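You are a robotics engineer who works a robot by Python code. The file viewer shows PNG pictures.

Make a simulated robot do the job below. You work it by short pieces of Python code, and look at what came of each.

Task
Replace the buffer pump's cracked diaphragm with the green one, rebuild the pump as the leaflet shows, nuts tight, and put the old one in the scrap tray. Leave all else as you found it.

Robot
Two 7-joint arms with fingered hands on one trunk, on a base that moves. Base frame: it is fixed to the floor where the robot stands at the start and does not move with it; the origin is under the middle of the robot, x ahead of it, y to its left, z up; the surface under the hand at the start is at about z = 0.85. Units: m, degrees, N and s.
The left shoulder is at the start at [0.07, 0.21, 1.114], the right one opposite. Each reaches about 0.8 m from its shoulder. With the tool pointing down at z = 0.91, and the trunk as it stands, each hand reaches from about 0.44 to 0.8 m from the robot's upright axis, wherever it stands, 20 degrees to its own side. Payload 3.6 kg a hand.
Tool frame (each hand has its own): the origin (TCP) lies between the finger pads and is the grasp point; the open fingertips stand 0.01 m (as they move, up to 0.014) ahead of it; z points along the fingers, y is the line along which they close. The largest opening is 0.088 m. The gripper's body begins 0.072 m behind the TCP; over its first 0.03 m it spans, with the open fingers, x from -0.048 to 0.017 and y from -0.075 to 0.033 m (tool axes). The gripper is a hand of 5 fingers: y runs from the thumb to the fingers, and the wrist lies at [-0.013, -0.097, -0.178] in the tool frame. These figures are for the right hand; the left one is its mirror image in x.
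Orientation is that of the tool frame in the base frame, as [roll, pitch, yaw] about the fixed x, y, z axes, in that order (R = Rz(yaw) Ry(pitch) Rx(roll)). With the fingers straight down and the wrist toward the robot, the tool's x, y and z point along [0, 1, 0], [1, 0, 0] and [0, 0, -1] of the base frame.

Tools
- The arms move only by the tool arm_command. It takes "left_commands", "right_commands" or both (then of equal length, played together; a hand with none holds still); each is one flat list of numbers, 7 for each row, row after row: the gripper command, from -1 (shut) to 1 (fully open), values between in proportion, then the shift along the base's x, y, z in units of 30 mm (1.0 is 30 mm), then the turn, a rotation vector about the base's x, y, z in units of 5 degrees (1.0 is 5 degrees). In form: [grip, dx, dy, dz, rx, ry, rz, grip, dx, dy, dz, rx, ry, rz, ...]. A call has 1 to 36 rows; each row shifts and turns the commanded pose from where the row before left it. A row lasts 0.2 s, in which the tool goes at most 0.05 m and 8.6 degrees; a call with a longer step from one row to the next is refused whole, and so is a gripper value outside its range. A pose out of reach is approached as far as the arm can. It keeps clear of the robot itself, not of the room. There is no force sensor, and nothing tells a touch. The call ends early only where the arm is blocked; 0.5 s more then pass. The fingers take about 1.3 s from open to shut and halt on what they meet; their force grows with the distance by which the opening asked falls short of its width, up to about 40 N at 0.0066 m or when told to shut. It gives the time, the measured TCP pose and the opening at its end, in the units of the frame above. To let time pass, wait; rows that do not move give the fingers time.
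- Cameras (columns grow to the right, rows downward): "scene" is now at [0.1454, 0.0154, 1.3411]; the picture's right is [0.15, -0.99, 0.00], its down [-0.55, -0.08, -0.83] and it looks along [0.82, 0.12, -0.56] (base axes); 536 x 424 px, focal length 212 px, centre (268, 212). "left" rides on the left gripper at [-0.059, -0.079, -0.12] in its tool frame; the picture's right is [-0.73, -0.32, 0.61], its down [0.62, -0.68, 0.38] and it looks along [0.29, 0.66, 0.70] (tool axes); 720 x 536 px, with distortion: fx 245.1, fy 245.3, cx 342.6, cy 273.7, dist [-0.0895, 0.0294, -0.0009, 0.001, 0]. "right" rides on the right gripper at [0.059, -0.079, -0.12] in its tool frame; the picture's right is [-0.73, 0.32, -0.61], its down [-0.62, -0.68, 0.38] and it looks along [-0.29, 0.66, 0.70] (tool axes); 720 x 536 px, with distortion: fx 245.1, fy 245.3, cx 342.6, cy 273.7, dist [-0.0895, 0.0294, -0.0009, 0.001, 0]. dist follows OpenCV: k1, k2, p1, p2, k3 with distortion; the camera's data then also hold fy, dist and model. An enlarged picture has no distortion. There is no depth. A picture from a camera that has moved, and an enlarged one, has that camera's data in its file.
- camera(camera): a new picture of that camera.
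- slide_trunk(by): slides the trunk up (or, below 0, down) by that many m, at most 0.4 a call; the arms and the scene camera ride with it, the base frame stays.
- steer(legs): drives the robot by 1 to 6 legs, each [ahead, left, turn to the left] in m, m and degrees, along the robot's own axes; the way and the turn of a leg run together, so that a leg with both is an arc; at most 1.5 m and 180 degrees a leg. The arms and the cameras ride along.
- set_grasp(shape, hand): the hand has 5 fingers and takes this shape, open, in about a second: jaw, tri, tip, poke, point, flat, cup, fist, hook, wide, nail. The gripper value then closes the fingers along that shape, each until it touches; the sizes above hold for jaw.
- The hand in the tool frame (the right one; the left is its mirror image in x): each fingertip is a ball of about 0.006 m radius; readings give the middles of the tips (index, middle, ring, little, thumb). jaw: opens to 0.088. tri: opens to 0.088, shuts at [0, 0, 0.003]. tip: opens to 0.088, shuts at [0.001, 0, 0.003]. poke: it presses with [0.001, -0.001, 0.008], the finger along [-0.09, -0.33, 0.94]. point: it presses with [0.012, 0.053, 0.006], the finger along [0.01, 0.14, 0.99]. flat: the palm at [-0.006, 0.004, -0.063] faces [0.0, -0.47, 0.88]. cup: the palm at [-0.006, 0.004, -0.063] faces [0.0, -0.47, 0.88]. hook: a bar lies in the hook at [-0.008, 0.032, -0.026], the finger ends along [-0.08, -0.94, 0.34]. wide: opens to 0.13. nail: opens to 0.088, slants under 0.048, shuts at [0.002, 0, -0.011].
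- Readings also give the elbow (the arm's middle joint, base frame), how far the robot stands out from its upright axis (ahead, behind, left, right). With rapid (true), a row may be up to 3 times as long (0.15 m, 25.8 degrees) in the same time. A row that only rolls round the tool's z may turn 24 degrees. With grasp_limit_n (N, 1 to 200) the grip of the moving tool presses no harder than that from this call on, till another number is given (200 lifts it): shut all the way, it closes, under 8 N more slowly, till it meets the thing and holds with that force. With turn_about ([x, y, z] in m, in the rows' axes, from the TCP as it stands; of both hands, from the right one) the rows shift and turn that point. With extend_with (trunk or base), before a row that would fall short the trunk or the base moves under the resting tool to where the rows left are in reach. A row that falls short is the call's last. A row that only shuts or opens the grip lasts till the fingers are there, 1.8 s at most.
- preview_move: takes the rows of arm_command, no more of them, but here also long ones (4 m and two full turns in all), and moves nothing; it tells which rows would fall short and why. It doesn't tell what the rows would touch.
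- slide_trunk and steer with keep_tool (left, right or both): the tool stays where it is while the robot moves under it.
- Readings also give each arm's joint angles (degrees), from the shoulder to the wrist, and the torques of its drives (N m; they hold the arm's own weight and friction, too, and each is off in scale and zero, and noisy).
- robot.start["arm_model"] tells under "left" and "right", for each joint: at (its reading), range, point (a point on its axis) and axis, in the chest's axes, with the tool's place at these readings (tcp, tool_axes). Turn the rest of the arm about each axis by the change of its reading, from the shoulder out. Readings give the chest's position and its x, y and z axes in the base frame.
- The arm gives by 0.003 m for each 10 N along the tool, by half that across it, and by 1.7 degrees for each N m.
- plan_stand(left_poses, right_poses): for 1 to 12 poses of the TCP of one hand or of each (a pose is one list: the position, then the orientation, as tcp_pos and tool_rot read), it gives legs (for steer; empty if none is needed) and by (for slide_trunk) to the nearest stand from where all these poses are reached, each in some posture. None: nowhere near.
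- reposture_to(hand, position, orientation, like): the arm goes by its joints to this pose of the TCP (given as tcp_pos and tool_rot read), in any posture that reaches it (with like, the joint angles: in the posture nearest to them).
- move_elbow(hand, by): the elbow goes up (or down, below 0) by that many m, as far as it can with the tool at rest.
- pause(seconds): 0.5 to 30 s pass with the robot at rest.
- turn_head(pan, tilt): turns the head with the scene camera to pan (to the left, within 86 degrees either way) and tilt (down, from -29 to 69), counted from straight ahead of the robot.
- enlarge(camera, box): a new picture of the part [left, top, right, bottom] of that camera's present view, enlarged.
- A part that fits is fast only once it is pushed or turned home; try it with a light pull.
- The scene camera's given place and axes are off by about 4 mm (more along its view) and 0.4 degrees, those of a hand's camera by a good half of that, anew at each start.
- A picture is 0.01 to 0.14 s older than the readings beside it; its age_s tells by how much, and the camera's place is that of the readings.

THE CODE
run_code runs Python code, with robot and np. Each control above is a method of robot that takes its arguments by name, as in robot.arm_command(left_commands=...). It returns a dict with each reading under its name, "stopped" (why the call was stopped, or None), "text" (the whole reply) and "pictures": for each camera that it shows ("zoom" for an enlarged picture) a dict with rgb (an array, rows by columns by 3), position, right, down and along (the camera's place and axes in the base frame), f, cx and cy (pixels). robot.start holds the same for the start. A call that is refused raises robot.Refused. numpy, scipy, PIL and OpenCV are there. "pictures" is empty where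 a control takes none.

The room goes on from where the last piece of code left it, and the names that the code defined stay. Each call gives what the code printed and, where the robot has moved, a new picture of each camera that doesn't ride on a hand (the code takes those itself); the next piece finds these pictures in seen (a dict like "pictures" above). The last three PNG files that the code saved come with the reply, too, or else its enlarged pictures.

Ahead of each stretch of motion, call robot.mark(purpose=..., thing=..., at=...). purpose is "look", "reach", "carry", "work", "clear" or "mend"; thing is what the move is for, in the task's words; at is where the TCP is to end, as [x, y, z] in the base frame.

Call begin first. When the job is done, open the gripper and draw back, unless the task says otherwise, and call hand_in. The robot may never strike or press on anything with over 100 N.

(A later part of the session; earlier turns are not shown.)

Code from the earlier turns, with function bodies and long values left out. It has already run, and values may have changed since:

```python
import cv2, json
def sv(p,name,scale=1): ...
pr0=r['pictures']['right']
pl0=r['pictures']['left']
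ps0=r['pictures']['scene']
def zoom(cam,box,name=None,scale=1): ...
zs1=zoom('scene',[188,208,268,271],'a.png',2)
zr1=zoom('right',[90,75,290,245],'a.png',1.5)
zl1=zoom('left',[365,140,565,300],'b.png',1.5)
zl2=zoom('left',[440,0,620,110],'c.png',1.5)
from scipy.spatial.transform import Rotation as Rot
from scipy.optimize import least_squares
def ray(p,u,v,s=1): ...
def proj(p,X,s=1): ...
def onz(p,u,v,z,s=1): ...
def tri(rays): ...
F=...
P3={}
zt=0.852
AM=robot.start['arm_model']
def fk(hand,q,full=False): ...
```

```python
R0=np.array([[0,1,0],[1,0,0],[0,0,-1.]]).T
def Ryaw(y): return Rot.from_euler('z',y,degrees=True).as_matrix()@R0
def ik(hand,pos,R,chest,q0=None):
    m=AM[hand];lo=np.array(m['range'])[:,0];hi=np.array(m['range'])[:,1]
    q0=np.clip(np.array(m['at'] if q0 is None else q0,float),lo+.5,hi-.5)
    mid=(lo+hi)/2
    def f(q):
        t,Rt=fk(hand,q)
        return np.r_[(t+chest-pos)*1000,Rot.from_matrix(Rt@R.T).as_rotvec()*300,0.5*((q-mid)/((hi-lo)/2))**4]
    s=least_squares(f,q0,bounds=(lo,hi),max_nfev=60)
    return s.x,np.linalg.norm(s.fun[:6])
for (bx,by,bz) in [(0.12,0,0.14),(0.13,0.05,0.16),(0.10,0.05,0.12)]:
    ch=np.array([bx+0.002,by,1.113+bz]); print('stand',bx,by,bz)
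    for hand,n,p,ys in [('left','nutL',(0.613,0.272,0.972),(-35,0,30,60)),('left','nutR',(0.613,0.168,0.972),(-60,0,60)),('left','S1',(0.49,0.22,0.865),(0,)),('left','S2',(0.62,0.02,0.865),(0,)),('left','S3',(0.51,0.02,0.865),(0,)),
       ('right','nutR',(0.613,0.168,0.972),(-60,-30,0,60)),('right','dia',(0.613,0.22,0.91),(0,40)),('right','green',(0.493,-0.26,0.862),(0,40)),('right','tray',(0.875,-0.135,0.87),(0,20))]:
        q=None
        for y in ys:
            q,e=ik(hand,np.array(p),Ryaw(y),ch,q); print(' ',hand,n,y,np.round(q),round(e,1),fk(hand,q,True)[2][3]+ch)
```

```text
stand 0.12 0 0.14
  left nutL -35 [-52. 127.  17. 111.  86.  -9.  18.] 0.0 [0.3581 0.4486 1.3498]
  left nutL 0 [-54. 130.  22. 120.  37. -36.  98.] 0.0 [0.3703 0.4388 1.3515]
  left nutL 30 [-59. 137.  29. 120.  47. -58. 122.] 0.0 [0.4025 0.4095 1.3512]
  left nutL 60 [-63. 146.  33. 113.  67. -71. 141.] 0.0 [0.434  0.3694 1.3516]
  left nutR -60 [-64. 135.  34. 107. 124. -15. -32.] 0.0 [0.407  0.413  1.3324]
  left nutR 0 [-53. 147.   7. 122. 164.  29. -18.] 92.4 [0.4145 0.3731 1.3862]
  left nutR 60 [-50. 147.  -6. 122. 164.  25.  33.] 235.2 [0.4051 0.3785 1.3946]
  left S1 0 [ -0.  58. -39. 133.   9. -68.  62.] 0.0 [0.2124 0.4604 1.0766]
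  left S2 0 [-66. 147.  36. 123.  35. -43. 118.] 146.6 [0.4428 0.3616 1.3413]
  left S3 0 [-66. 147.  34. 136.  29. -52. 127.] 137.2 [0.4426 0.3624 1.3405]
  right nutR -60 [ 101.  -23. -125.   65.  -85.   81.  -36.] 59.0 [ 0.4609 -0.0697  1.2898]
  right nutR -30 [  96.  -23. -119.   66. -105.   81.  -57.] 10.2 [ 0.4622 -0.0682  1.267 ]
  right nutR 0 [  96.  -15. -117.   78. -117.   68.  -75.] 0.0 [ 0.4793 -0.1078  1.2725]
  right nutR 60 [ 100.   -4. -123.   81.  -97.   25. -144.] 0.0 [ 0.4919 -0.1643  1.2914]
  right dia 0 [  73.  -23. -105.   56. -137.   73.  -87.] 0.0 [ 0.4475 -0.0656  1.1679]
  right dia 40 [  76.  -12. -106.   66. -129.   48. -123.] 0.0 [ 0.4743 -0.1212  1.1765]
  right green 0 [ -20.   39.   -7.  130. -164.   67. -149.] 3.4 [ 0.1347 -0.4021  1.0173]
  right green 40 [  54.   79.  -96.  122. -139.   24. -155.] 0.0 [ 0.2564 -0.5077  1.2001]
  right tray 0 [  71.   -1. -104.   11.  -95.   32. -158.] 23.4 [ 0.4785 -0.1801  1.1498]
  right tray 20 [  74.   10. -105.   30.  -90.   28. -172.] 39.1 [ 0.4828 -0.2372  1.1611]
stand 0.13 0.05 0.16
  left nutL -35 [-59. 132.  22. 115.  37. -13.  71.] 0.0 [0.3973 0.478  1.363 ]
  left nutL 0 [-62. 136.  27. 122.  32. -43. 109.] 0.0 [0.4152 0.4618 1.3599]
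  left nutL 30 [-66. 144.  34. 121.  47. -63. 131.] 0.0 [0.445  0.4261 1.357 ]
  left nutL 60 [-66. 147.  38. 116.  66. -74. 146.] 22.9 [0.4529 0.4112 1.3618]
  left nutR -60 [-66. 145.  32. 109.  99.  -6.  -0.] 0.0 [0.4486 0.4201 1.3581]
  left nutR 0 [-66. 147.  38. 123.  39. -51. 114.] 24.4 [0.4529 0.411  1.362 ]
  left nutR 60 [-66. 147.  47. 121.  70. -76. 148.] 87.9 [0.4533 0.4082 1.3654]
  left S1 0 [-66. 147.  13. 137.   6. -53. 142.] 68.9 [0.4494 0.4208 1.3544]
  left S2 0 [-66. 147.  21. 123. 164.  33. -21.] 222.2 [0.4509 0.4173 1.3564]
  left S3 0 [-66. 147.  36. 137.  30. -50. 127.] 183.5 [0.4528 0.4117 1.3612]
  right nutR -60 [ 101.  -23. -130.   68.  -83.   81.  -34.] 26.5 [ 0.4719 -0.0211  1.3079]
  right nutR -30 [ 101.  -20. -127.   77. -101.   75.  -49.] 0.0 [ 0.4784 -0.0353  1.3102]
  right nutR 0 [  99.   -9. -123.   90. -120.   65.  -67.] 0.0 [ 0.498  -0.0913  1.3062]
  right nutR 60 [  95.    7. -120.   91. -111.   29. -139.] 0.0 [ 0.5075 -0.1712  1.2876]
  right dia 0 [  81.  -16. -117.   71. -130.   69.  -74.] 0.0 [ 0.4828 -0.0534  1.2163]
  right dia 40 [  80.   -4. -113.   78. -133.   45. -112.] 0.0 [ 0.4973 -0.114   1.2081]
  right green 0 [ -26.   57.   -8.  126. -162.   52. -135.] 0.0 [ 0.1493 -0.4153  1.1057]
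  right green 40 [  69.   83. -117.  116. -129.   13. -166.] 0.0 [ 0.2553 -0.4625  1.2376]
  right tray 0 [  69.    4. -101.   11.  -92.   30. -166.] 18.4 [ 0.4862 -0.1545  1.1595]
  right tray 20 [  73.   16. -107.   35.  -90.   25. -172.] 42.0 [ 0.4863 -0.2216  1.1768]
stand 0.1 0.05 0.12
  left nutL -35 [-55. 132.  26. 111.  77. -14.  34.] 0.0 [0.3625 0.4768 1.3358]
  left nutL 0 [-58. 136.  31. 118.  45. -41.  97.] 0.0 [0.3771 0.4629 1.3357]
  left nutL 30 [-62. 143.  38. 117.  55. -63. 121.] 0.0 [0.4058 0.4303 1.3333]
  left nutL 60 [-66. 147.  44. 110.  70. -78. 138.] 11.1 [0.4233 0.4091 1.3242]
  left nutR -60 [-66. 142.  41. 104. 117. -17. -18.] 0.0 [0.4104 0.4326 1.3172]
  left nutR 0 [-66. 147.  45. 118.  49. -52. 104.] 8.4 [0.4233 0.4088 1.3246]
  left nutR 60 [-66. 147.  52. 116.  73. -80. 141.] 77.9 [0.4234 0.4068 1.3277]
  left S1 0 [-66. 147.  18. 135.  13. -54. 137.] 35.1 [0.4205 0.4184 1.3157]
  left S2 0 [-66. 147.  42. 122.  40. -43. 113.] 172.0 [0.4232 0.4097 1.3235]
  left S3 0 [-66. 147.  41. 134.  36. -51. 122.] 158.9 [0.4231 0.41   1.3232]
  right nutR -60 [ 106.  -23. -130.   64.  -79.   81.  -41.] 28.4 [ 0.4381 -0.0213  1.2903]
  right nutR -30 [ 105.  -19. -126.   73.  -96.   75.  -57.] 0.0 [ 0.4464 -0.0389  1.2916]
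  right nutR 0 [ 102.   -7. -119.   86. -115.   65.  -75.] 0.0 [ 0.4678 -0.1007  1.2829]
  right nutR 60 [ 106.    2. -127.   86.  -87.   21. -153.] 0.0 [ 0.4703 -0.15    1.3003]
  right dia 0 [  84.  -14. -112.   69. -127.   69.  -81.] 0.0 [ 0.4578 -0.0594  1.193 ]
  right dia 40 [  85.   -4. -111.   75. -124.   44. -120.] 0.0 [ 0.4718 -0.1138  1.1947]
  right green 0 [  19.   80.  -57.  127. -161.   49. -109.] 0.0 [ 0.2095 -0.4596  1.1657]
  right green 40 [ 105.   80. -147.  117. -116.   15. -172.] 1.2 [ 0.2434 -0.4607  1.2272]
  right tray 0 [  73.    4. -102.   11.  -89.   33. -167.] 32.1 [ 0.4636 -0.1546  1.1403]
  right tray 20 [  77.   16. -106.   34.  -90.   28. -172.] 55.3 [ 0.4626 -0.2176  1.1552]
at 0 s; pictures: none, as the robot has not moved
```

```python
last=robot.start
def Rof(rpy): return Rot.from_euler('xyz',rpy,degrees=True).as_matrix()
def prev_rows(p0,Rm0,poses):
    rows=[];p=np.array(p0);R=Rm0
    for q,Rq in poses:
        q=np.array(q);rows+= [1.0,*((q-p)/0.03),*(np.degrees(Rot.from_matrix(Rq@R.T).as_rotvec())/5)];p=q;R=Rq
    return [float(x) for x in rows]
def tilt(y,t): return Rot.from_euler('z',y,degrees=True).as_matrix()@Rot.from_euler('y',-t,degrees=True).as_matrix()@R0
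for off in [(0.15,0.13,0.12),(0.16,0.17,0.12),(0.16,0.17,0.18)]:
    off=np.array(off); print('=====',off)
    for name,seq in {'nuts':[((0.613,0.168,0.972),0),((0.613,0.168,0.972),-50),((0.613,0.168,0.972),55),((0.613,0.168,0.972),-55),((0.613,0.272,0.972),-30),((0.613,0.272,0.972),62),((0.5,0.2,0.86),0)],
       'plates':[((0.613,0.228,1.02),0),((0.613,0.228,0.909),0),((0.72,0.0,0.86),0),((0.61,0.0,0.86),0),((0.5,0.0,0.86),0)],
       'dia':[((0.613,0.22,0.909),35),((0.875,-0.135,0.95),10),((0.875,-0.135,0.87),10),((0.493,-0.26,0.862),0),((0.613,0.22,0.909),35)]}.items():
        r=robot.preview_move(right_commands=prev_rows(last['right_tcp_pos'],Rof(last['right_tool_rot']),[(np.array(p)-off,Ryaw(y)) for p,y in seq]))
        print(name,r['text'])
```

```text
===== [0.15 0.13 0.12]
nuts every row is in reach
right fingertips at the last pose, as now bent (base frame): [[0.398, 0.074, 0.739], [0.399, 0.06, 0.738], [0.399, 0.046, 0.741], [0.397, 0.033, 0.757], [0.299, 0.069, 0.74]]
plates every row is in reach
right fingertips at the last pose, as now bent (base frame): [[0.398, -0.126, 0.739], [0.399, -0.14, 0.738], [0.399, -0.154, 0.741], [0.397, -0.167, 0.757], [0.299, -0.131, 0.74]]
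dia right hand would fall short: row 3, 5 (row 3: joint 7 at its end (1 is at the shoulder); short by 0.063 m and 0.0 degrees; another posture of the arm reaches the last pose; with extend_with the robot looks for a place from which the rows are in reach)
right fingertips at the last pose, as now bent (base frame): [[0.499, 0.121, 0.788], [0.508, 0.11, 0.787], [0.516, 0.099, 0.79], [0.522, 0.087, 0.806], [0.421, 0.06, 0.789]]
===== [0.16 0.17 0.12]
nuts every row is in reach
right fingertips at the last pose, as now bent (base frame): [[0.388, 0.034, 0.739], [0.389, 0.02, 0.738], [0.389, 0.006, 0.741], [0.387, -0.007, 0.757], [0.289, 0.029, 0.74]]
plates right hand would fall short: row 5 (row 5: joint 3, 5 at its end (1 is at the shoulder); short by 0.062 m and 1.0 degrees; another posture of the arm reaches the last pose; with extend_with the robot looks for a place from which the rows are in reach)
right fingertips at the last pose, as now bent (base frame): [[0.388, -0.166, 0.739], [0.389, -0.18, 0.738], [0.389, -0.194, 0.741], [0.387, -0.207, 0.757], [0.289, -0.171, 0.74]]
dia right hand would fall short: row 2, 3 (row 2: joint 7 at its end (1 is at the shoulder); short by 0.014 m and 1.0 degrees; another posture of the arm reaches the last pose; with extend_with the robot looks for a place from which the rows are in reach)
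right fingertips at the last pose, as now bent (base frame): [[0.489, 0.081, 0.788], [0.498, 0.07, 0.787], [0.506, 0.059, 0.79], [0.512, 0.047, 0.806], [0.411, 0.02, 0.789]]
===== [0.16 0.17 0.18]
nuts every row is in reach
right fingertips at the last pose, as now bent (base frame): [[0.388, 0.034, 0.679], [0.389, 0.02, 0.678], [0.389, 0.006, 0.681], [0.387, -0.007, 0.697], [0.289, 0.029, 0.68]]
plates right hand would fall short: row 4, 5 (row 4: joint 5 at its end (1 is at the shoulder); short by 0.017 m and 0.0 degrees; another posture of the arm reaches the last pose; with extend_with the robot looks for a place from which the rows are in reach)
right fingertips at the last pose, as now bent (base frame): [[0.388, -0.166, 0.679], [0.389, -0.18, 0.678], [0.389, -0.194, 0.681], [0.387, -0.207, 0.697], [0.289, -0.171, 0.68]]
dia right hand would fall short: row 2, 3, 4 (row 2: joint 7 at its end (1 is at the shoulder); short by 0.029 m and 1.0 degrees; another posture of the arm reaches the last pose; with extend_with the robot looks for a place from which the rows are in reach)
right fingertips at the last pose, as now bent (base frame): [[0.489, 0.081, 0.728], [0.498, 0.07, 0.727], [0.506, 0.059, 0.73], [0.512, 0.047, 0.746], [0.411, 0.02, 0.729]]
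at 0 s; pictures: scene
```

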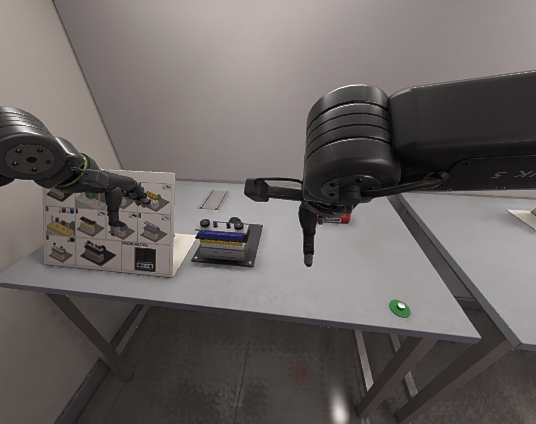

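```python
def pv(seq,off=np.zeros(3),hand='right'):
    r=robot.preview_move(**{hand+'_commands':prev_rows(last[hand+'_tcp_pos'],Rof(last[hand+'_tool_rot']),[(np.array(p)-off,R) for p,R in seq])})
    return r['text'].split('\n')[0][:200]
for off in [(0.155,0.12,0.10),(0.155,0.12,0.06),(0.155,0.14,0.10)]:
    off=np.array(off); print('=====',off)
    print('nuts',pv([(p,Ryaw(y)) for p,y in [((0.613,0.168,0.972),0),((0.613,0.168,0.972),-50),((0.613,0.168,0.972),55),((0.613,0.168,0.972),-60),((0.613,0.272,0.972),-30),((0.613,0.272,0.972),62),((0.613,0.272,0.99),-30),((0.5,0.2,0.86),0)]],off))
    print('plates',pv([(p,Ryaw(y)) for p,y in [((0.613,0.228,1.02),0),((0.613,0.228,0.909),0),((0.72,0.02,0.86),0),((0.61,0.02,0.86),0),((0.51,0.02,0.86),0)]],off))
    for y,t in [(0,20),(-20,20),(-20,10),(-30,0)]:
        print('dia',y,t,pv([((0.613,0.22,0.909),Ryaw(35)),((0.613,0.22,1.0),Ryaw(35)),((0.875,-0.12,0.95),tilt(y,t)),((0.875,-0.12,0.875),tilt(y,t)),((0.875,-0.12,0.95),tilt(y,t)),((0.493,-0.26,0.92),Ryaw(-20)),((0.493,-0.26,0.862),Ryaw(-20)),((0.613,0.22,1.0),Ryaw(35)),((0.613,0.22,0.909),Ryaw(35))],off))
print(onz(pr0,260,740,0.2,1.5),onz(pr0,260,740,0.1,1.5),onz(pr0,240,685,0.2,1.5),onz(pr0,100,640,0.2,1.5))
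```

```text
===== [0.155 0.12  0.1  ]
nuts every row is in reach
plates every row is in reach
dia 0 20 every row is in reach
dia -20 20 every row is in reach
dia -20 10 every row is in reach
dia -30 0 every row is in reach
===== [0.155 0.12  0.06 ]
nuts right hand would fall short: row 5 (row 5: the arm would meet the robot's body; short by 0.025 m and 8.0 degrees; another posture of the arm reaches the last pose; with extend_with the robot looks for
plates every row is in reach
dia 0 20 right hand would fall short: row 6, 8 (row 6: joint 4 at its end (1 is at the shoulder); short by 0.005 m and 0.0 degrees; another posture of the arm reaches the last pose; with extend_with the robot 
dia -20 20 right hand would fall short: row 6, 8 (row 6: joint 4 at its end (1 is at the shoulder); short by 0.005 m and 0.0 degrees; another posture of the arm reaches the last pose; with extend_with the robot 
dia -20 10 right hand would fall short: row 6, 8 (row 6: joint 4 at its end (1 is at the shoulder); short by 0.005 m and 0.0 degrees; another posture of the arm reaches the last pose; with extend_with the robot 
dia -30 0 right hand would fall short: row 6, 8 (row 6: joint 4 at its end (1 is at the shoulder); short by 0.005 m and 0.0 degrees; another posture of the arm reaches the last pose; with extend_with the robot 
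===== [0.155 0.14  0.1  ]
nuts every row is in reach
plates every row is in reach
dia 0 20 every row is in reach
dia -20 20 every row is in reach
dia -20 10 every row is in reach
dia -30 0 every row is in reach
[ 0.162  -0.2007  0.2   ] [ 0.1458 -0.2239  0.1   ] [ 0.2236 -0.105   0.2   ] [0.2101 0.1459 0.2   ]
at 0 s; pictures: scene
```

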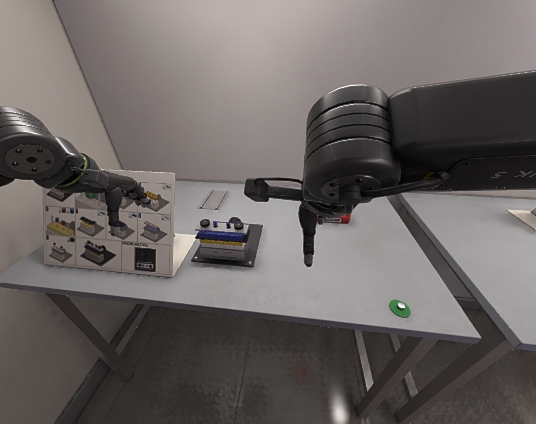

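```python
robot.mark(purpose='reach',thing='buffer pump',at=[0.56,0.123,1.243])
r=robot.slide_trunk(by=0.12); print(r['stopped'],r['left_tcp_pos'],r['right_tcp_pos'])
r=robot.steer(legs=[[0.15,0.14,0]]); last=r; print(r['text'])
```

```text
None [0.455, 0.343, 1.22] [0.4103, -0.0157, 1.2437]
time: 3.7
left_tcp_pos: [0.6027, 0.4752, 1.2233]
left_tool_rot: [179.9, 0.0, 89.7]
left_grip_width: 0.0878
left_shape: jaw
left_fingertips: [[-0.0045, 0.0488, 0.001], [0.0088, 0.05, 0.0022], [0.0224, 0.0497, -0.0007], [0.0371, 0.0477, -0.0161], [0.0001, -0.0495, 0.0006]]
left_joint angles: [-1.5, 111.7, 21.4, 117.8, 96.7, -65.5, 37.5]
left_joint torques: [5.94, 7.67, 5.12, -3.69, -0.42, 0.08, 0.05]
left_elbow: [0.251, 0.6303, 1.356]
right_tcp_pos: [0.5566, 0.116, 1.2449]
right_tool_rot: [180.0, 0.0, 89.6]
right_grip_width: 0.0876
right_shape: jaw
right_fingertips: [[0.0049, 0.0488, 0.0016], [-0.0087, 0.05, 0.0028], [-0.0236, 0.0506, 0.0011], [-0.0359, 0.0477, -0.0152], [0.0, -0.0503, 0.0006]]
right_joint angles: [137.9, 26.2, -99.9, 118.9, -83.8, 81.0, -88.6]
right_joint torques: [9.2, 0.07, 3.53, -3.44, -0.59, -0.06, -0.06]
right_elbow: [0.4165, -0.1823, 1.4444]
trunk travel left (down, up): [-0.769, 0.171]
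robot x, y, heading: [0.1523, 0.1398, -0.5]
stands out: [0.515, 0.267, 0.566, 0.383]
chest position: [0.149, 0.1379, 1.2333]
chest axes: [[1.0, -0.0062, 0.0004], [0.0062, 1.0, 0.0013], [-0.0004, -0.0013, 1.0]]
head pan, tilt: [8.5, 33.7]
at 4 s; pictures: scene
```

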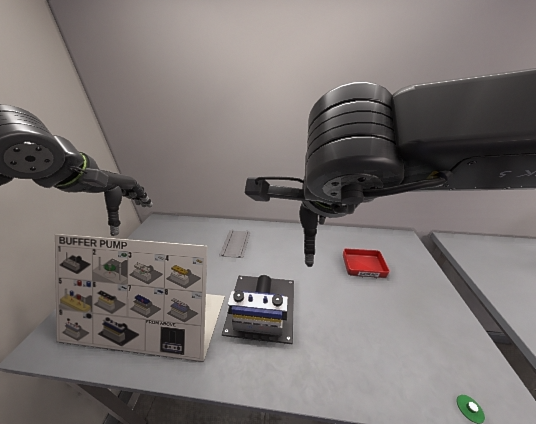

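```python
ps1=seen['scene']
zoom('scene',[52,232,132,295],'a.png',2)
zoom('scene',[124,245,208,325],'b.png',2)
zoom('scene',[52,275,132,350],'c.png',2)
```

```text
at 4 s; pictures: a.png, b.png, c.png
```

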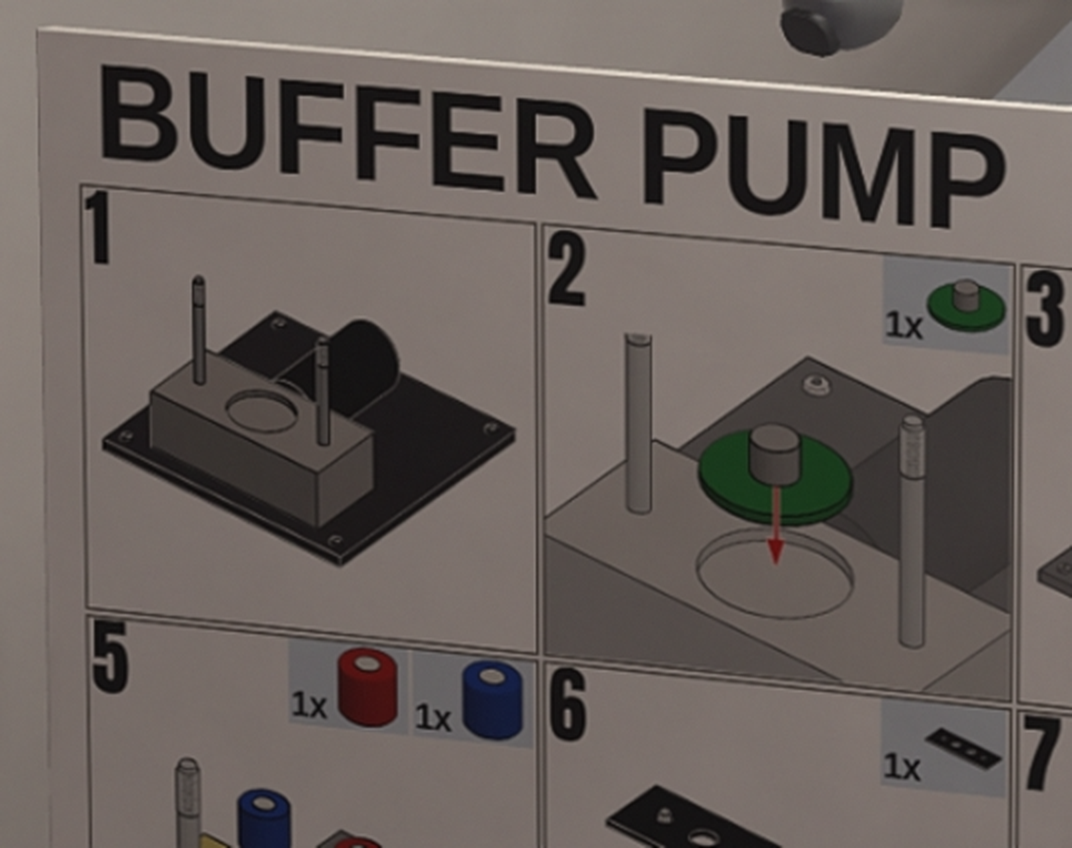

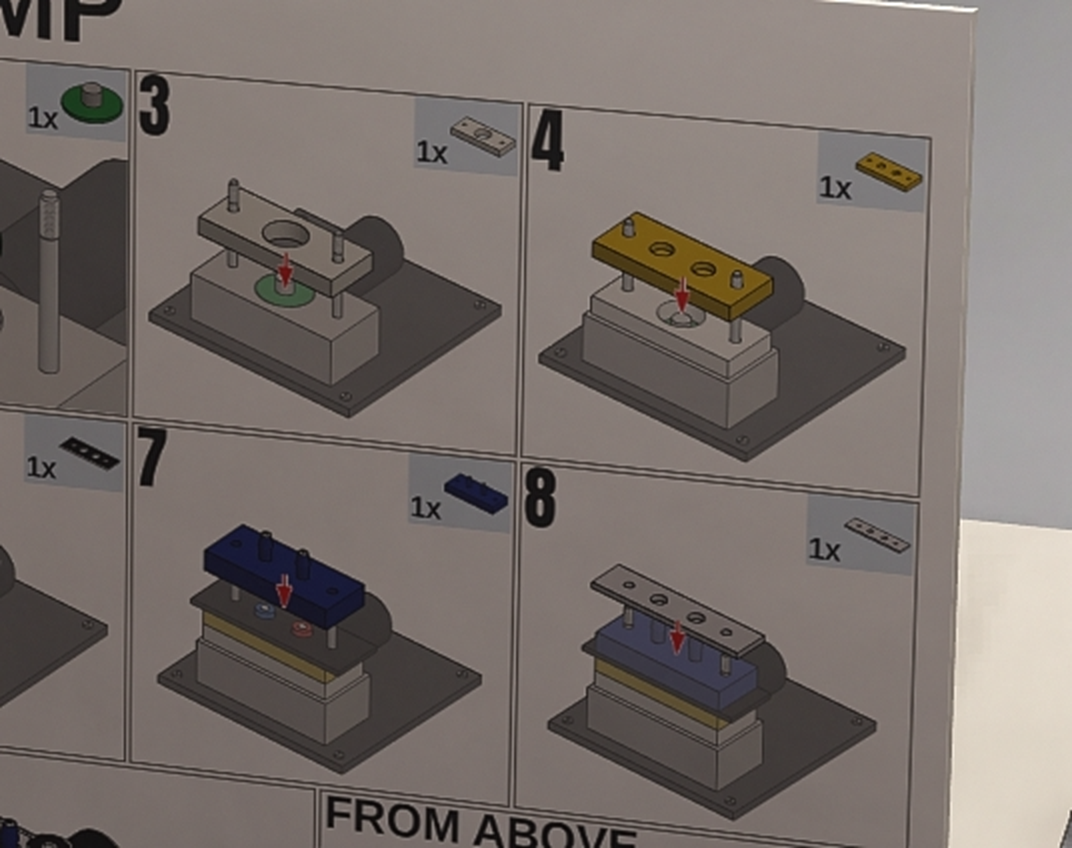

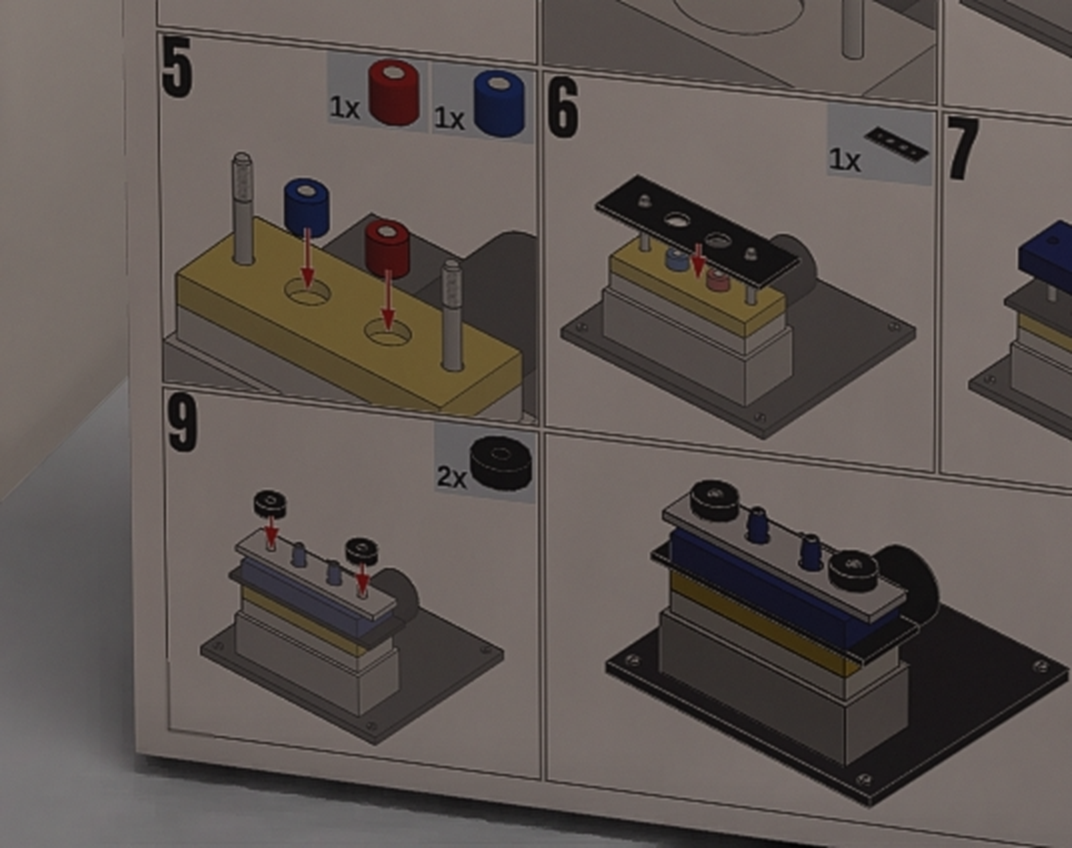

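```python
def cam(c,name=None,scale=1):
    p=robot.camera(camera=c)['pictures'][c]
    if name: sv(p,name,scale)
    return p
def zat(c,X,half,name=None,scale=1.5,p=None):
    p=p or cam(c); u,v=proj(p,X)[0]; H,W=p['rgb'].shape[:2]
    hw=half; hh=half*H/W
    u=np.clip(u,hw,W-hw); v=np.clip(v,hh,H-hh)
    return zoom(c,[u-hw,v-hh,u+hw,v+hh],name,scale)
pr1=cam('right');pl1=cam('left')
zs3=zat('scene',[0.64,0.22,0.91],48,'a.png',2)
zr2=zat('right',[0.63,0.22,0.92],130,'b.png')
zl3=zat('left',[0.63,0.22,0.92],130,'c.png')
print(proj(pr1,[0.613,0.22,0.96]),proj(pl1,[0.613,0.22,0.96]))
```

```text
[[188.3143 296.333 ]] [[635.8311 241.8279]]
at 4 s; pictures: a.png, b.png, c.png
```

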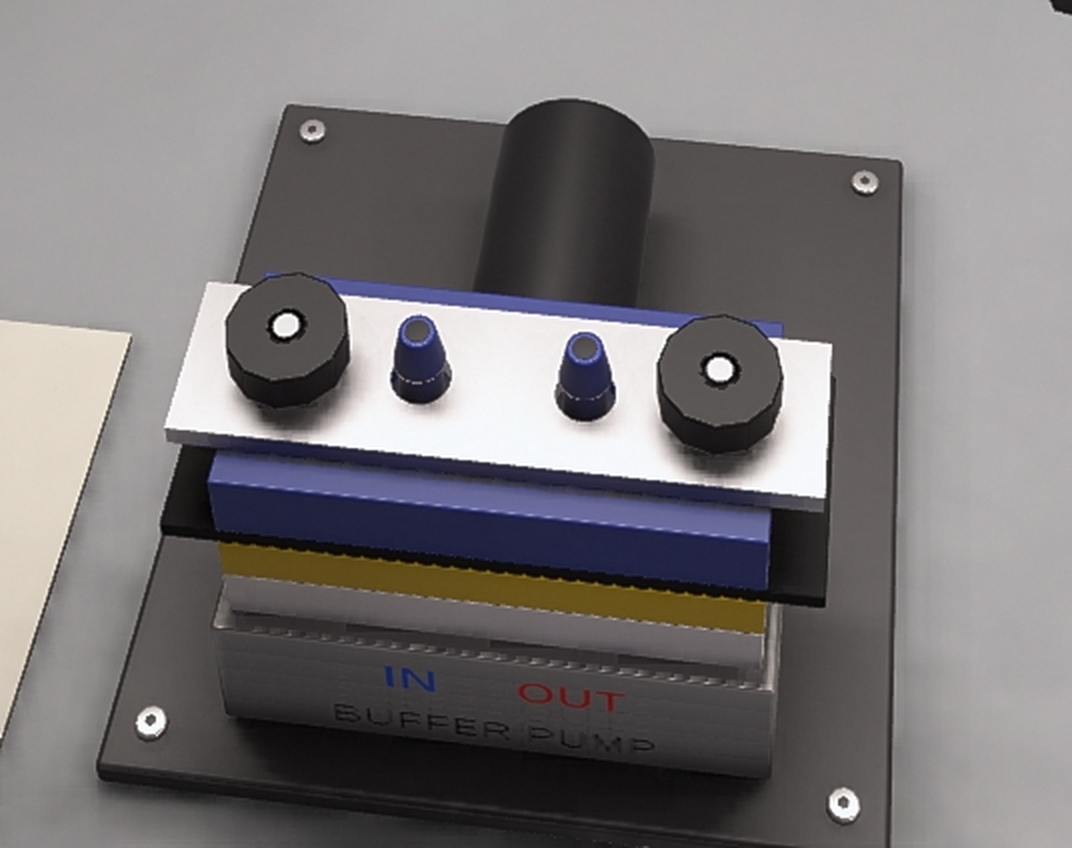

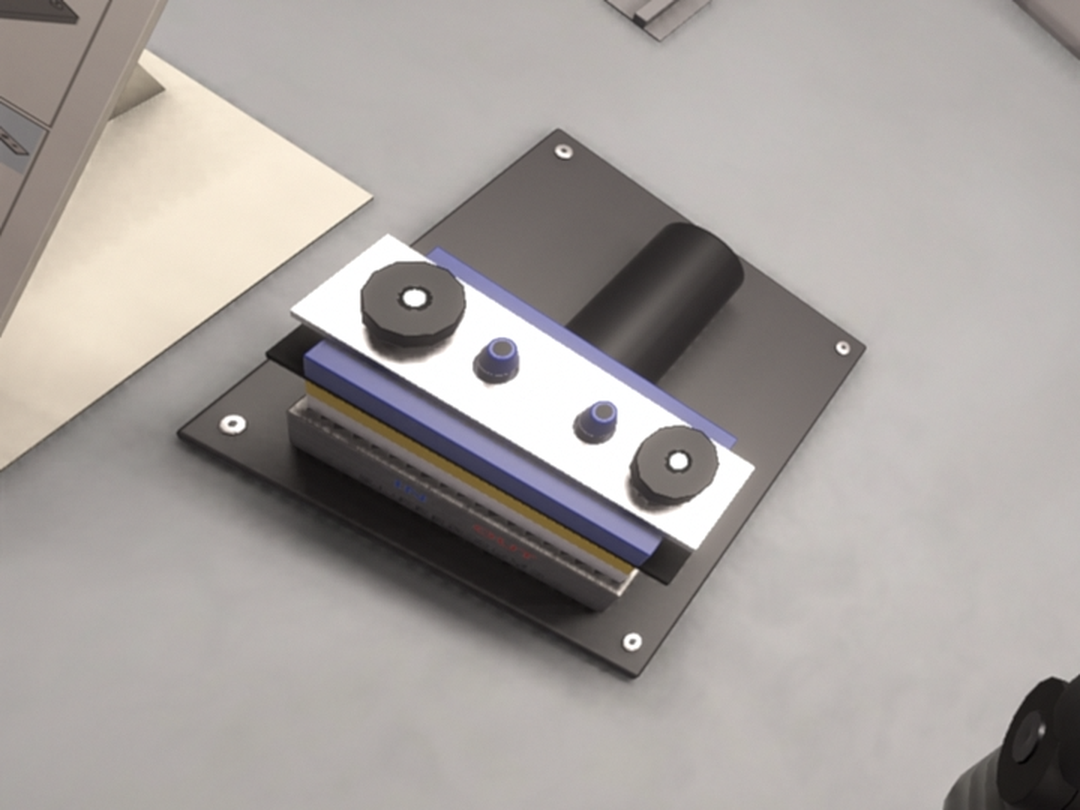

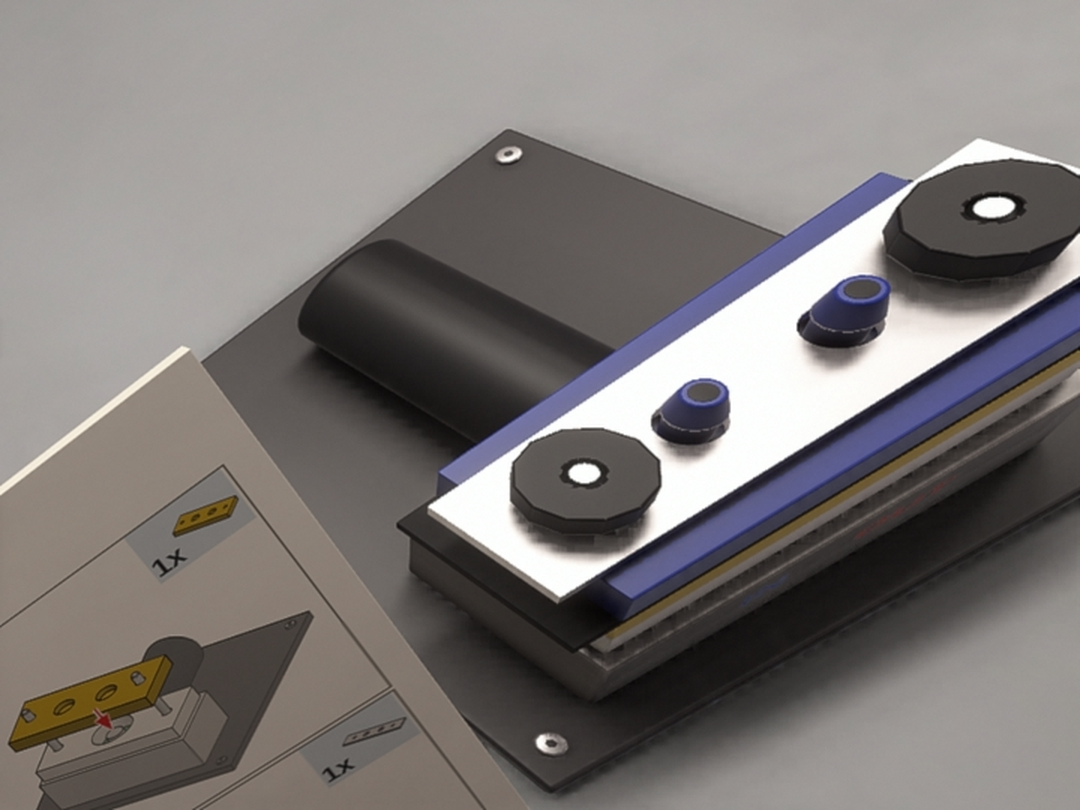

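```python
OBS=[]  # (camera name, picture, scale, {feature:(u,v)})
OBS.append(('scene',zs3,2,dict(studL=(286,325),studR=(719,370),barbL=(417,330),barbR=(584,347),scFL=(150,720),scFR=(843,803),scBR=(864,181),scBL=(312,130),stFL=(166,430),stFR=(824,497),stBR=(832,344),stBL=(208,283),blFL=(209,478),blFR=(769,541),blBR=(783,324),blBL=(266,272),gFL=(161,527),gFR=(825,598),bFL=(98,767),bBL=(287,105),bBR=(902,160))))
OBS.append(('right',zr2,1.5,dict(studL=(414,298),studR=(679,461),barbL=(503,349),barbR=(603,411),scFL=(232,424),scFR=(632,641),scBR=(842,347),scBL=(563,151),stFL=(291,311),stFR=(694,546),stBR=(754,466),stBL=(388,234),blFL=(304,355),blFR=(645,559),blBR=(736,440),blBL=(437,248),gFL=(265,352),gFR=(668,580),bFL=(177,433),bFR=(636,675),bBR=(866,346),bBL=(557,128))))
OBS.append(('left',zl3,1.5,dict(studL=(584,473),studR=(993,207),barbL=(705,391),barbR=(862,289),scFL=(551,743),scBL=(508,154),stFL=(558,598),stBL=(428,510),stBR=(978,139),blFL=(631,600),blBL=(439,473),blBR=(882,172),bBL=(508,129),bFL=(553,789))))
for k in OBS[1][3]:
    rs=[ray(p,*d[k],s) for c,p,s,d in OBS if k in d]
    if len(rs)>1:
        X,e=tri(rs); print(k,X,[float(x) for x in e])
from scipy.spatial.transform import Slerp
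cmd={'p':np.array(last['right_tcp_pos']),'R':Rof(last['right_tool_rot']),'g':1.0}
def gw(w): return float(np.clip(2*w/0.088-1,-1,1))
def rows_from(samples):
    rows=[];p=cmd['p'];R=cmd['R']
    for q,Rq,g in samples:
        rows+=[g,*((q-p)/0.03),*(np.degrees(Rot.from_matrix(Rq@R.T).as_rotvec())/5)];p=q;R=Rq
    return [float(x) for x in rows]
def path(wps,v=0.035,w=8.0,rnd=0.03,ramp=2.0,vend=None):
    # wps: (pos,R,grip); corners are rounded; speed eases in and out
    P=[cmd['p']]+[np.array(a[0],float) for a in wps];Rs=[cmd['R']]+[a[1] for a in wps];G=[cmd['g']]+[a[2] for a in wps]
    L=[max(np.linalg.norm(P[i+1]-P[i])/v,np.degrees(Rot.from_matrix(Rs[i+1]@Rs[i].T).magnitude())/w,1e-3) for i in range(len(wps))]
    S=np.r_[0,np.cumsum(L)];sl=Slerp(S,Rot.from_matrix(np.array(Rs)));P=np.array(P)
    def lin(s): return np.array([np.interp(s,S,P[:,k]) for k in range(3)])
    def pos(s):
        for i in range(1,len(S)-1):
            a=min(rnd/v,L[i-1]/2,L[i]/2)
            if abs(s-S[i])<a:
                t=(s-S[i]+a)/(2*a); return (1-t)**2*lin(S[i]-a)+2*t*(1-t)*P[i]+t*t*lin(S[i]+a)
        return lin(s)
    n=max(2,int(np.ceil(S[-1]+ramp)));k=np.arange(n)+0.5
    sp=np.minimum(1,np.minimum(k/max(ramp,1e-6),(n-k)/max(ramp,1e-6)));ss=np.cumsum(sp)/sp.sum()*S[-1]
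    ss=np.minimum(ss,S[-1])
    return [(pos(s),sl(s).as_matrix(),float(np.interp(s,S,G))) for s in ss]
def yaw_of(R): return float(np.degrees(np.arctan2(R[1,1],R[0,1])))
LOG=[]
def play(samples,quiet=False,**kw):
    global last
    for i in range(0,len(samples),36):
        ch=samples[i:i+36]
        r=robot.arm_command(right_commands=rows_from(ch),**kw); last=r; LOG.append(r)
        cmd['p'],cmd['R'],cmd['g']=np.array(ch[-1][0]),ch[-1][1],ch[-1][2]
        if r['stopped']: print('STOPPED',r['stopped']); print(r['text']); raise RuntimeError('stopped')
    if not quiet: rep()
    return r
def rep(r=None):
    r=r or last;R=Rof(r['right_tool_rot']);p=np.array(r['right_tcp_pos'])
    print('t',r['time'],'p',p,'yaw %.1f'%yaw_of(R),'dp(mm)',np.round((p-cmd['p'])*1000,1),'dR',np.round(np.degrees(Rot.from_matrix(R@cmd['R'].T).as_rotvec()),2),'w',r['right_grip_width'],'q',r['right_joint angles'])
def tips(r=None):
    r=r or last; return np.array(r['right_tcp_pos'])+np.array(r['right_fingertips'])@Rof(r['right_tool_rot']).T
def hold(g,n=1): return [(cmd['p'].copy(),cmd['R'].copy(),g)]*n
print(pv([((0.60,0.16,1.12),Ryaw(-10)),((0.613,0.168,1.02),Ryaw(-50)),((0.613,0.168,0.972),Ryaw(-50)),((0.613,0.168,0.972),Ryaw(50)),((0.613,0.168,0.972),Ryaw(-55))]))
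```

```text
studL [0.6124 0.2733 0.9788] [1.0, 1.2, 0.3]
studR [0.6143 0.1711 0.9806] [2.4, 2.8, 0.5]
barbL [0.6129 0.2415 0.9827] [1.6, 1.8, 0.3]
barbR [0.6136 0.2027 0.9834] [1.8, 2.1, 0.4]
scFL [0.5735 0.3075 0.8668] [2.1, 2.0, 1.2]
scFR [0.5716 0.1359 0.8861] [2.0, 2.0]
scBR [0.7492 0.1403 0.883 ] [2.4, 2.4]
scBL [0.646  0.2599 1.0501] [27.3, 5.6, 22.0]
stFL [0.5924 0.2983 0.9622] [1.2, 1.2, 0.6]
stFR [0.5917 0.1461 0.9746] [1.8, 1.8]
stBR [0.6343 0.1464 0.9664] [2.2, 2.7, 0.5]
stBL [0.6318 0.2997 0.9622] [1.0, 0.8, 0.9]
blFL [0.5839 0.2862 0.9586] [1.7, 1.5, 1.0]
blFR [0.5783 0.1573 0.9772] [1.6, 1.6]
blBR [0.6423 0.1583 0.96  ] [2.4, 2.9, 0.7]
blBL [0.6403 0.2875 0.9571] [1.2, 1.3, 0.4]
gFL [0.5807 0.2975 0.9447] [0.3, 0.3]
gFR [0.5834 0.1442 0.9495] [1.8, 1.8]
bFL [0.5622 0.3177 0.8639] [2.2, 1.9, 1.4]
bBR [0.76   0.1297 0.881 ] [2.2, 2.2]
bBL [0.6432 0.263  1.0637] [29.0, 6.0, 23.1]
every row is in reach
at 4 s; pictures: scene
```

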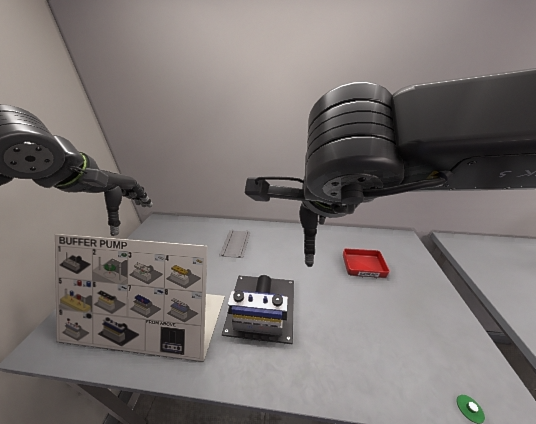

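```python
d=OBS[2][3]; d['scBR']=d.pop('scBL'); d['bBR']=d.pop('bBL')
robot.mark(purpose='reach',thing='right nut',at=[0.614,0.170,0.973])
r=robot.set_grasp(shape='tri',hand='right'); last=r; print(r['right_fingertips'],r['right_grip_width'])
play(path([((0.607,0.162,1.07),Ryaw(-15),gw(0.06))]))
print(last['right_fingertips'])
pr2=cam('right','a.png',1.5)
zr4=zat('right',[0.62,0.22,0.95],170,'b.png',p=pr2)
```

```text
[[0.0077, 0.0492, 0.002], [-0.0076, 0.0504, 0.0025], [-0.0209, -0.0064, -0.0415], [-0.0313, -0.0081, -0.0473], [0.0, -0.0503, 0.0006]] 0.0864
t 7.6 p [0.6081 0.1647 1.0698] yaw -14.8 dp(mm) [ 1.1  2.7 -0.2] dR [-0.41  0.01  0.2 ] w 0.0632 q [129.5, 2.1, -123.7, 112.1, -96.9, 65.9, -58.3]
[[0.0068, 0.0364, 0.0026], [-0.0065, 0.0358, 0.004], [-0.0208, -0.006, -0.0452], [-0.0313, -0.0071, -0.052], [0.0001, -0.0359, 0.0029]]
at 8 s; pictures: scene, a.png, b.png
```

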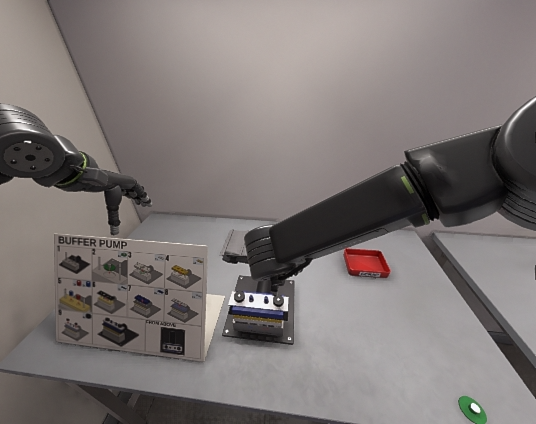

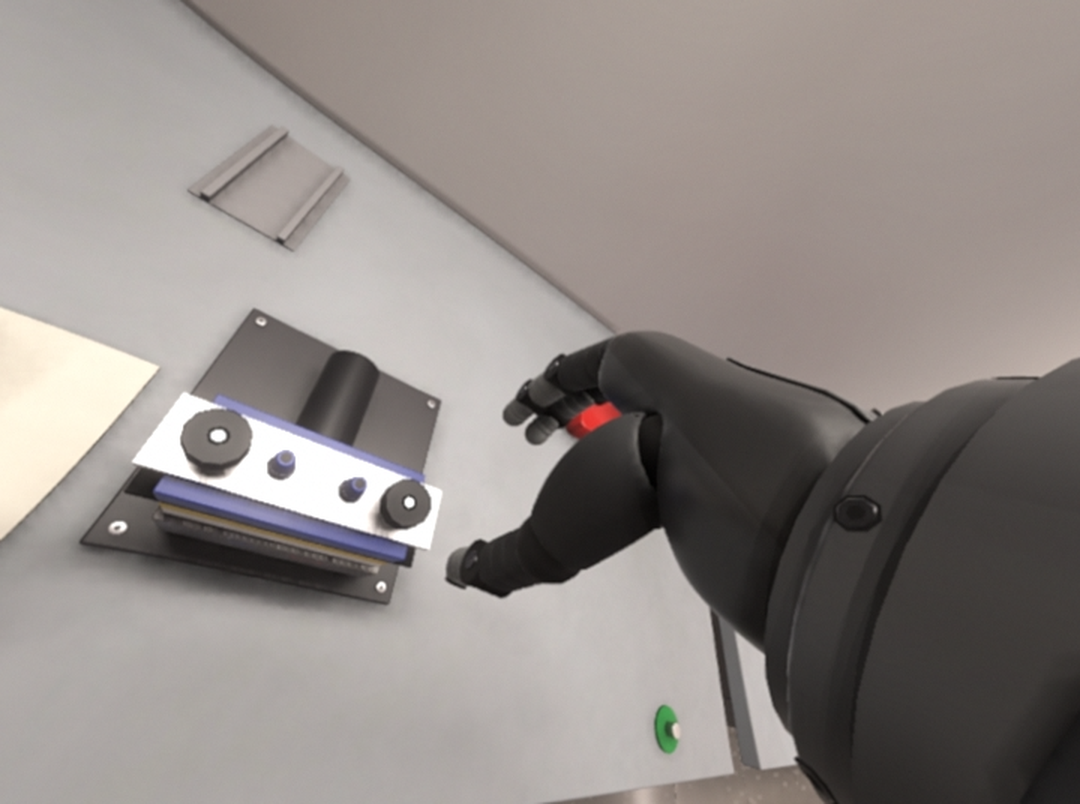

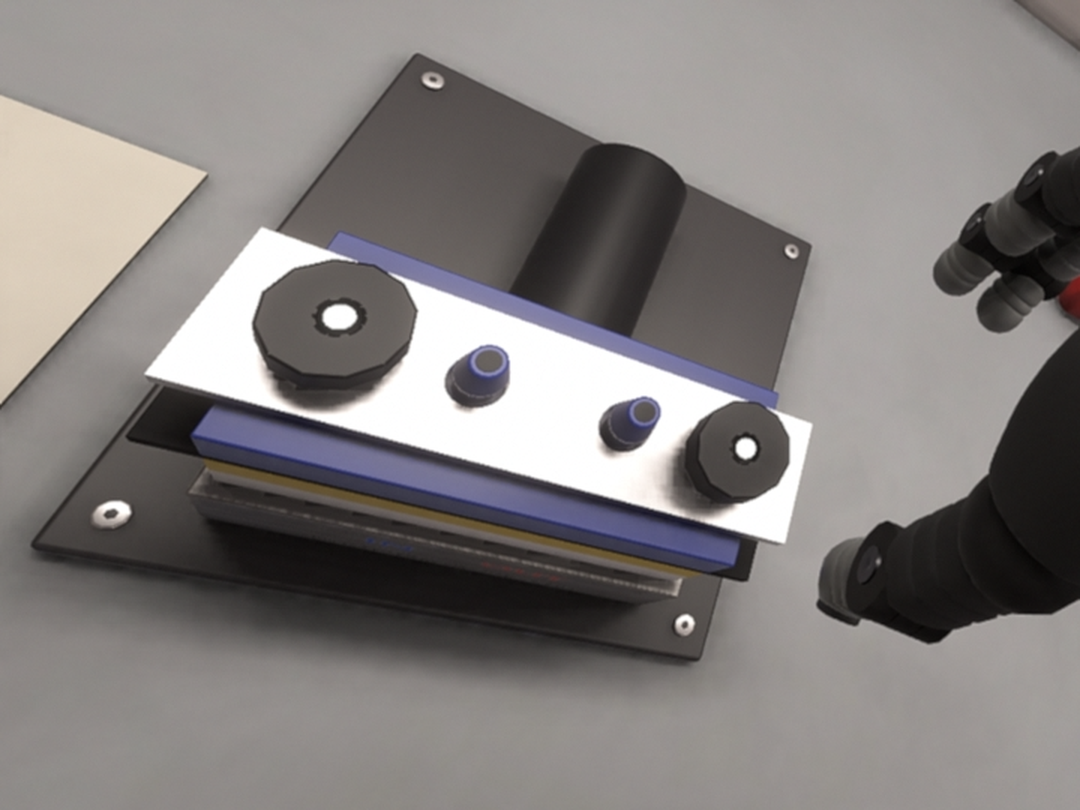

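```python
OBS.append(('right',zr4,1.5,dict(studL=(339,316),studR=(745,448),barbL=(488,361),barbR=(644,411),scFL=(111,514),scFR=(684,624),scBR=(791,251),scBL=(432,80),stFL=(146,375),stFR=(785,542),stBR=(812,423),stBL=(262,228),blFL=(193,437),blFR=(734,566),blBR=(778,394),blBL=(338,232),gFL=(127,436),gFR=(747,580),bFL=(32,544),bFR=(700,657),bBR=(812,245),bBL=(417,53))))
for k in ('studL','studR','stFR','scFL','scBR'):
    print(k,*tri([ray(p,*d[k],s) for c,p,s,d in OBS if k in d and c=='right']))
play(path([((0.612,0.167,1.005),Ryaw(-45),gw(0.044))]))
print(last['right_fingertips'])
pr3=cam('right')
zr5=zat('right',[0.62,0.21,0.96],190,'a.png',p=pr3)
zs5=zat('scene',[0.614,0.2,0.96],45,'b.png',2)
zl5=zat('left',[0.614,0.2,0.97],80,'c.png')
```

```text
studL [0.6184 0.2766 0.9608] [np.float64(0.5), np.float64(0.5)]
studR [0.6177 0.1682 0.9702] [np.float64(0.3), np.float64(0.3)]
stFR [0.597  0.1431 0.9599] [np.float64(0.3), np.float64(0.3)]
scFL [0.576  0.3123 0.8444] [np.float64(0.3), np.float64(0.3)]
scBR [0.7668 0.1359 0.8546] [np.float64(0.4), np.float64(0.4)]
t 9.3 p [0.612  0.1686 1.0052] yaw -44.8 dp(mm) [0.  1.6 0.2] dR [-0.21  0.35  0.2 ] w 0.0437 q [115.0, -6.7, -123.6, 97.7, -91.1, 81.6, -36.8]
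[[0.0073, 0.0279, 0.0024], [-0.0066, 0.0279, 0.0033], [-0.0209, -0.0062, -0.0469], [-0.03, -0.0068, -0.0519], [-0.0004, -0.0294, 0.0019]]
at 9 s; pictures: scene, a.png, b.png, c.png
```

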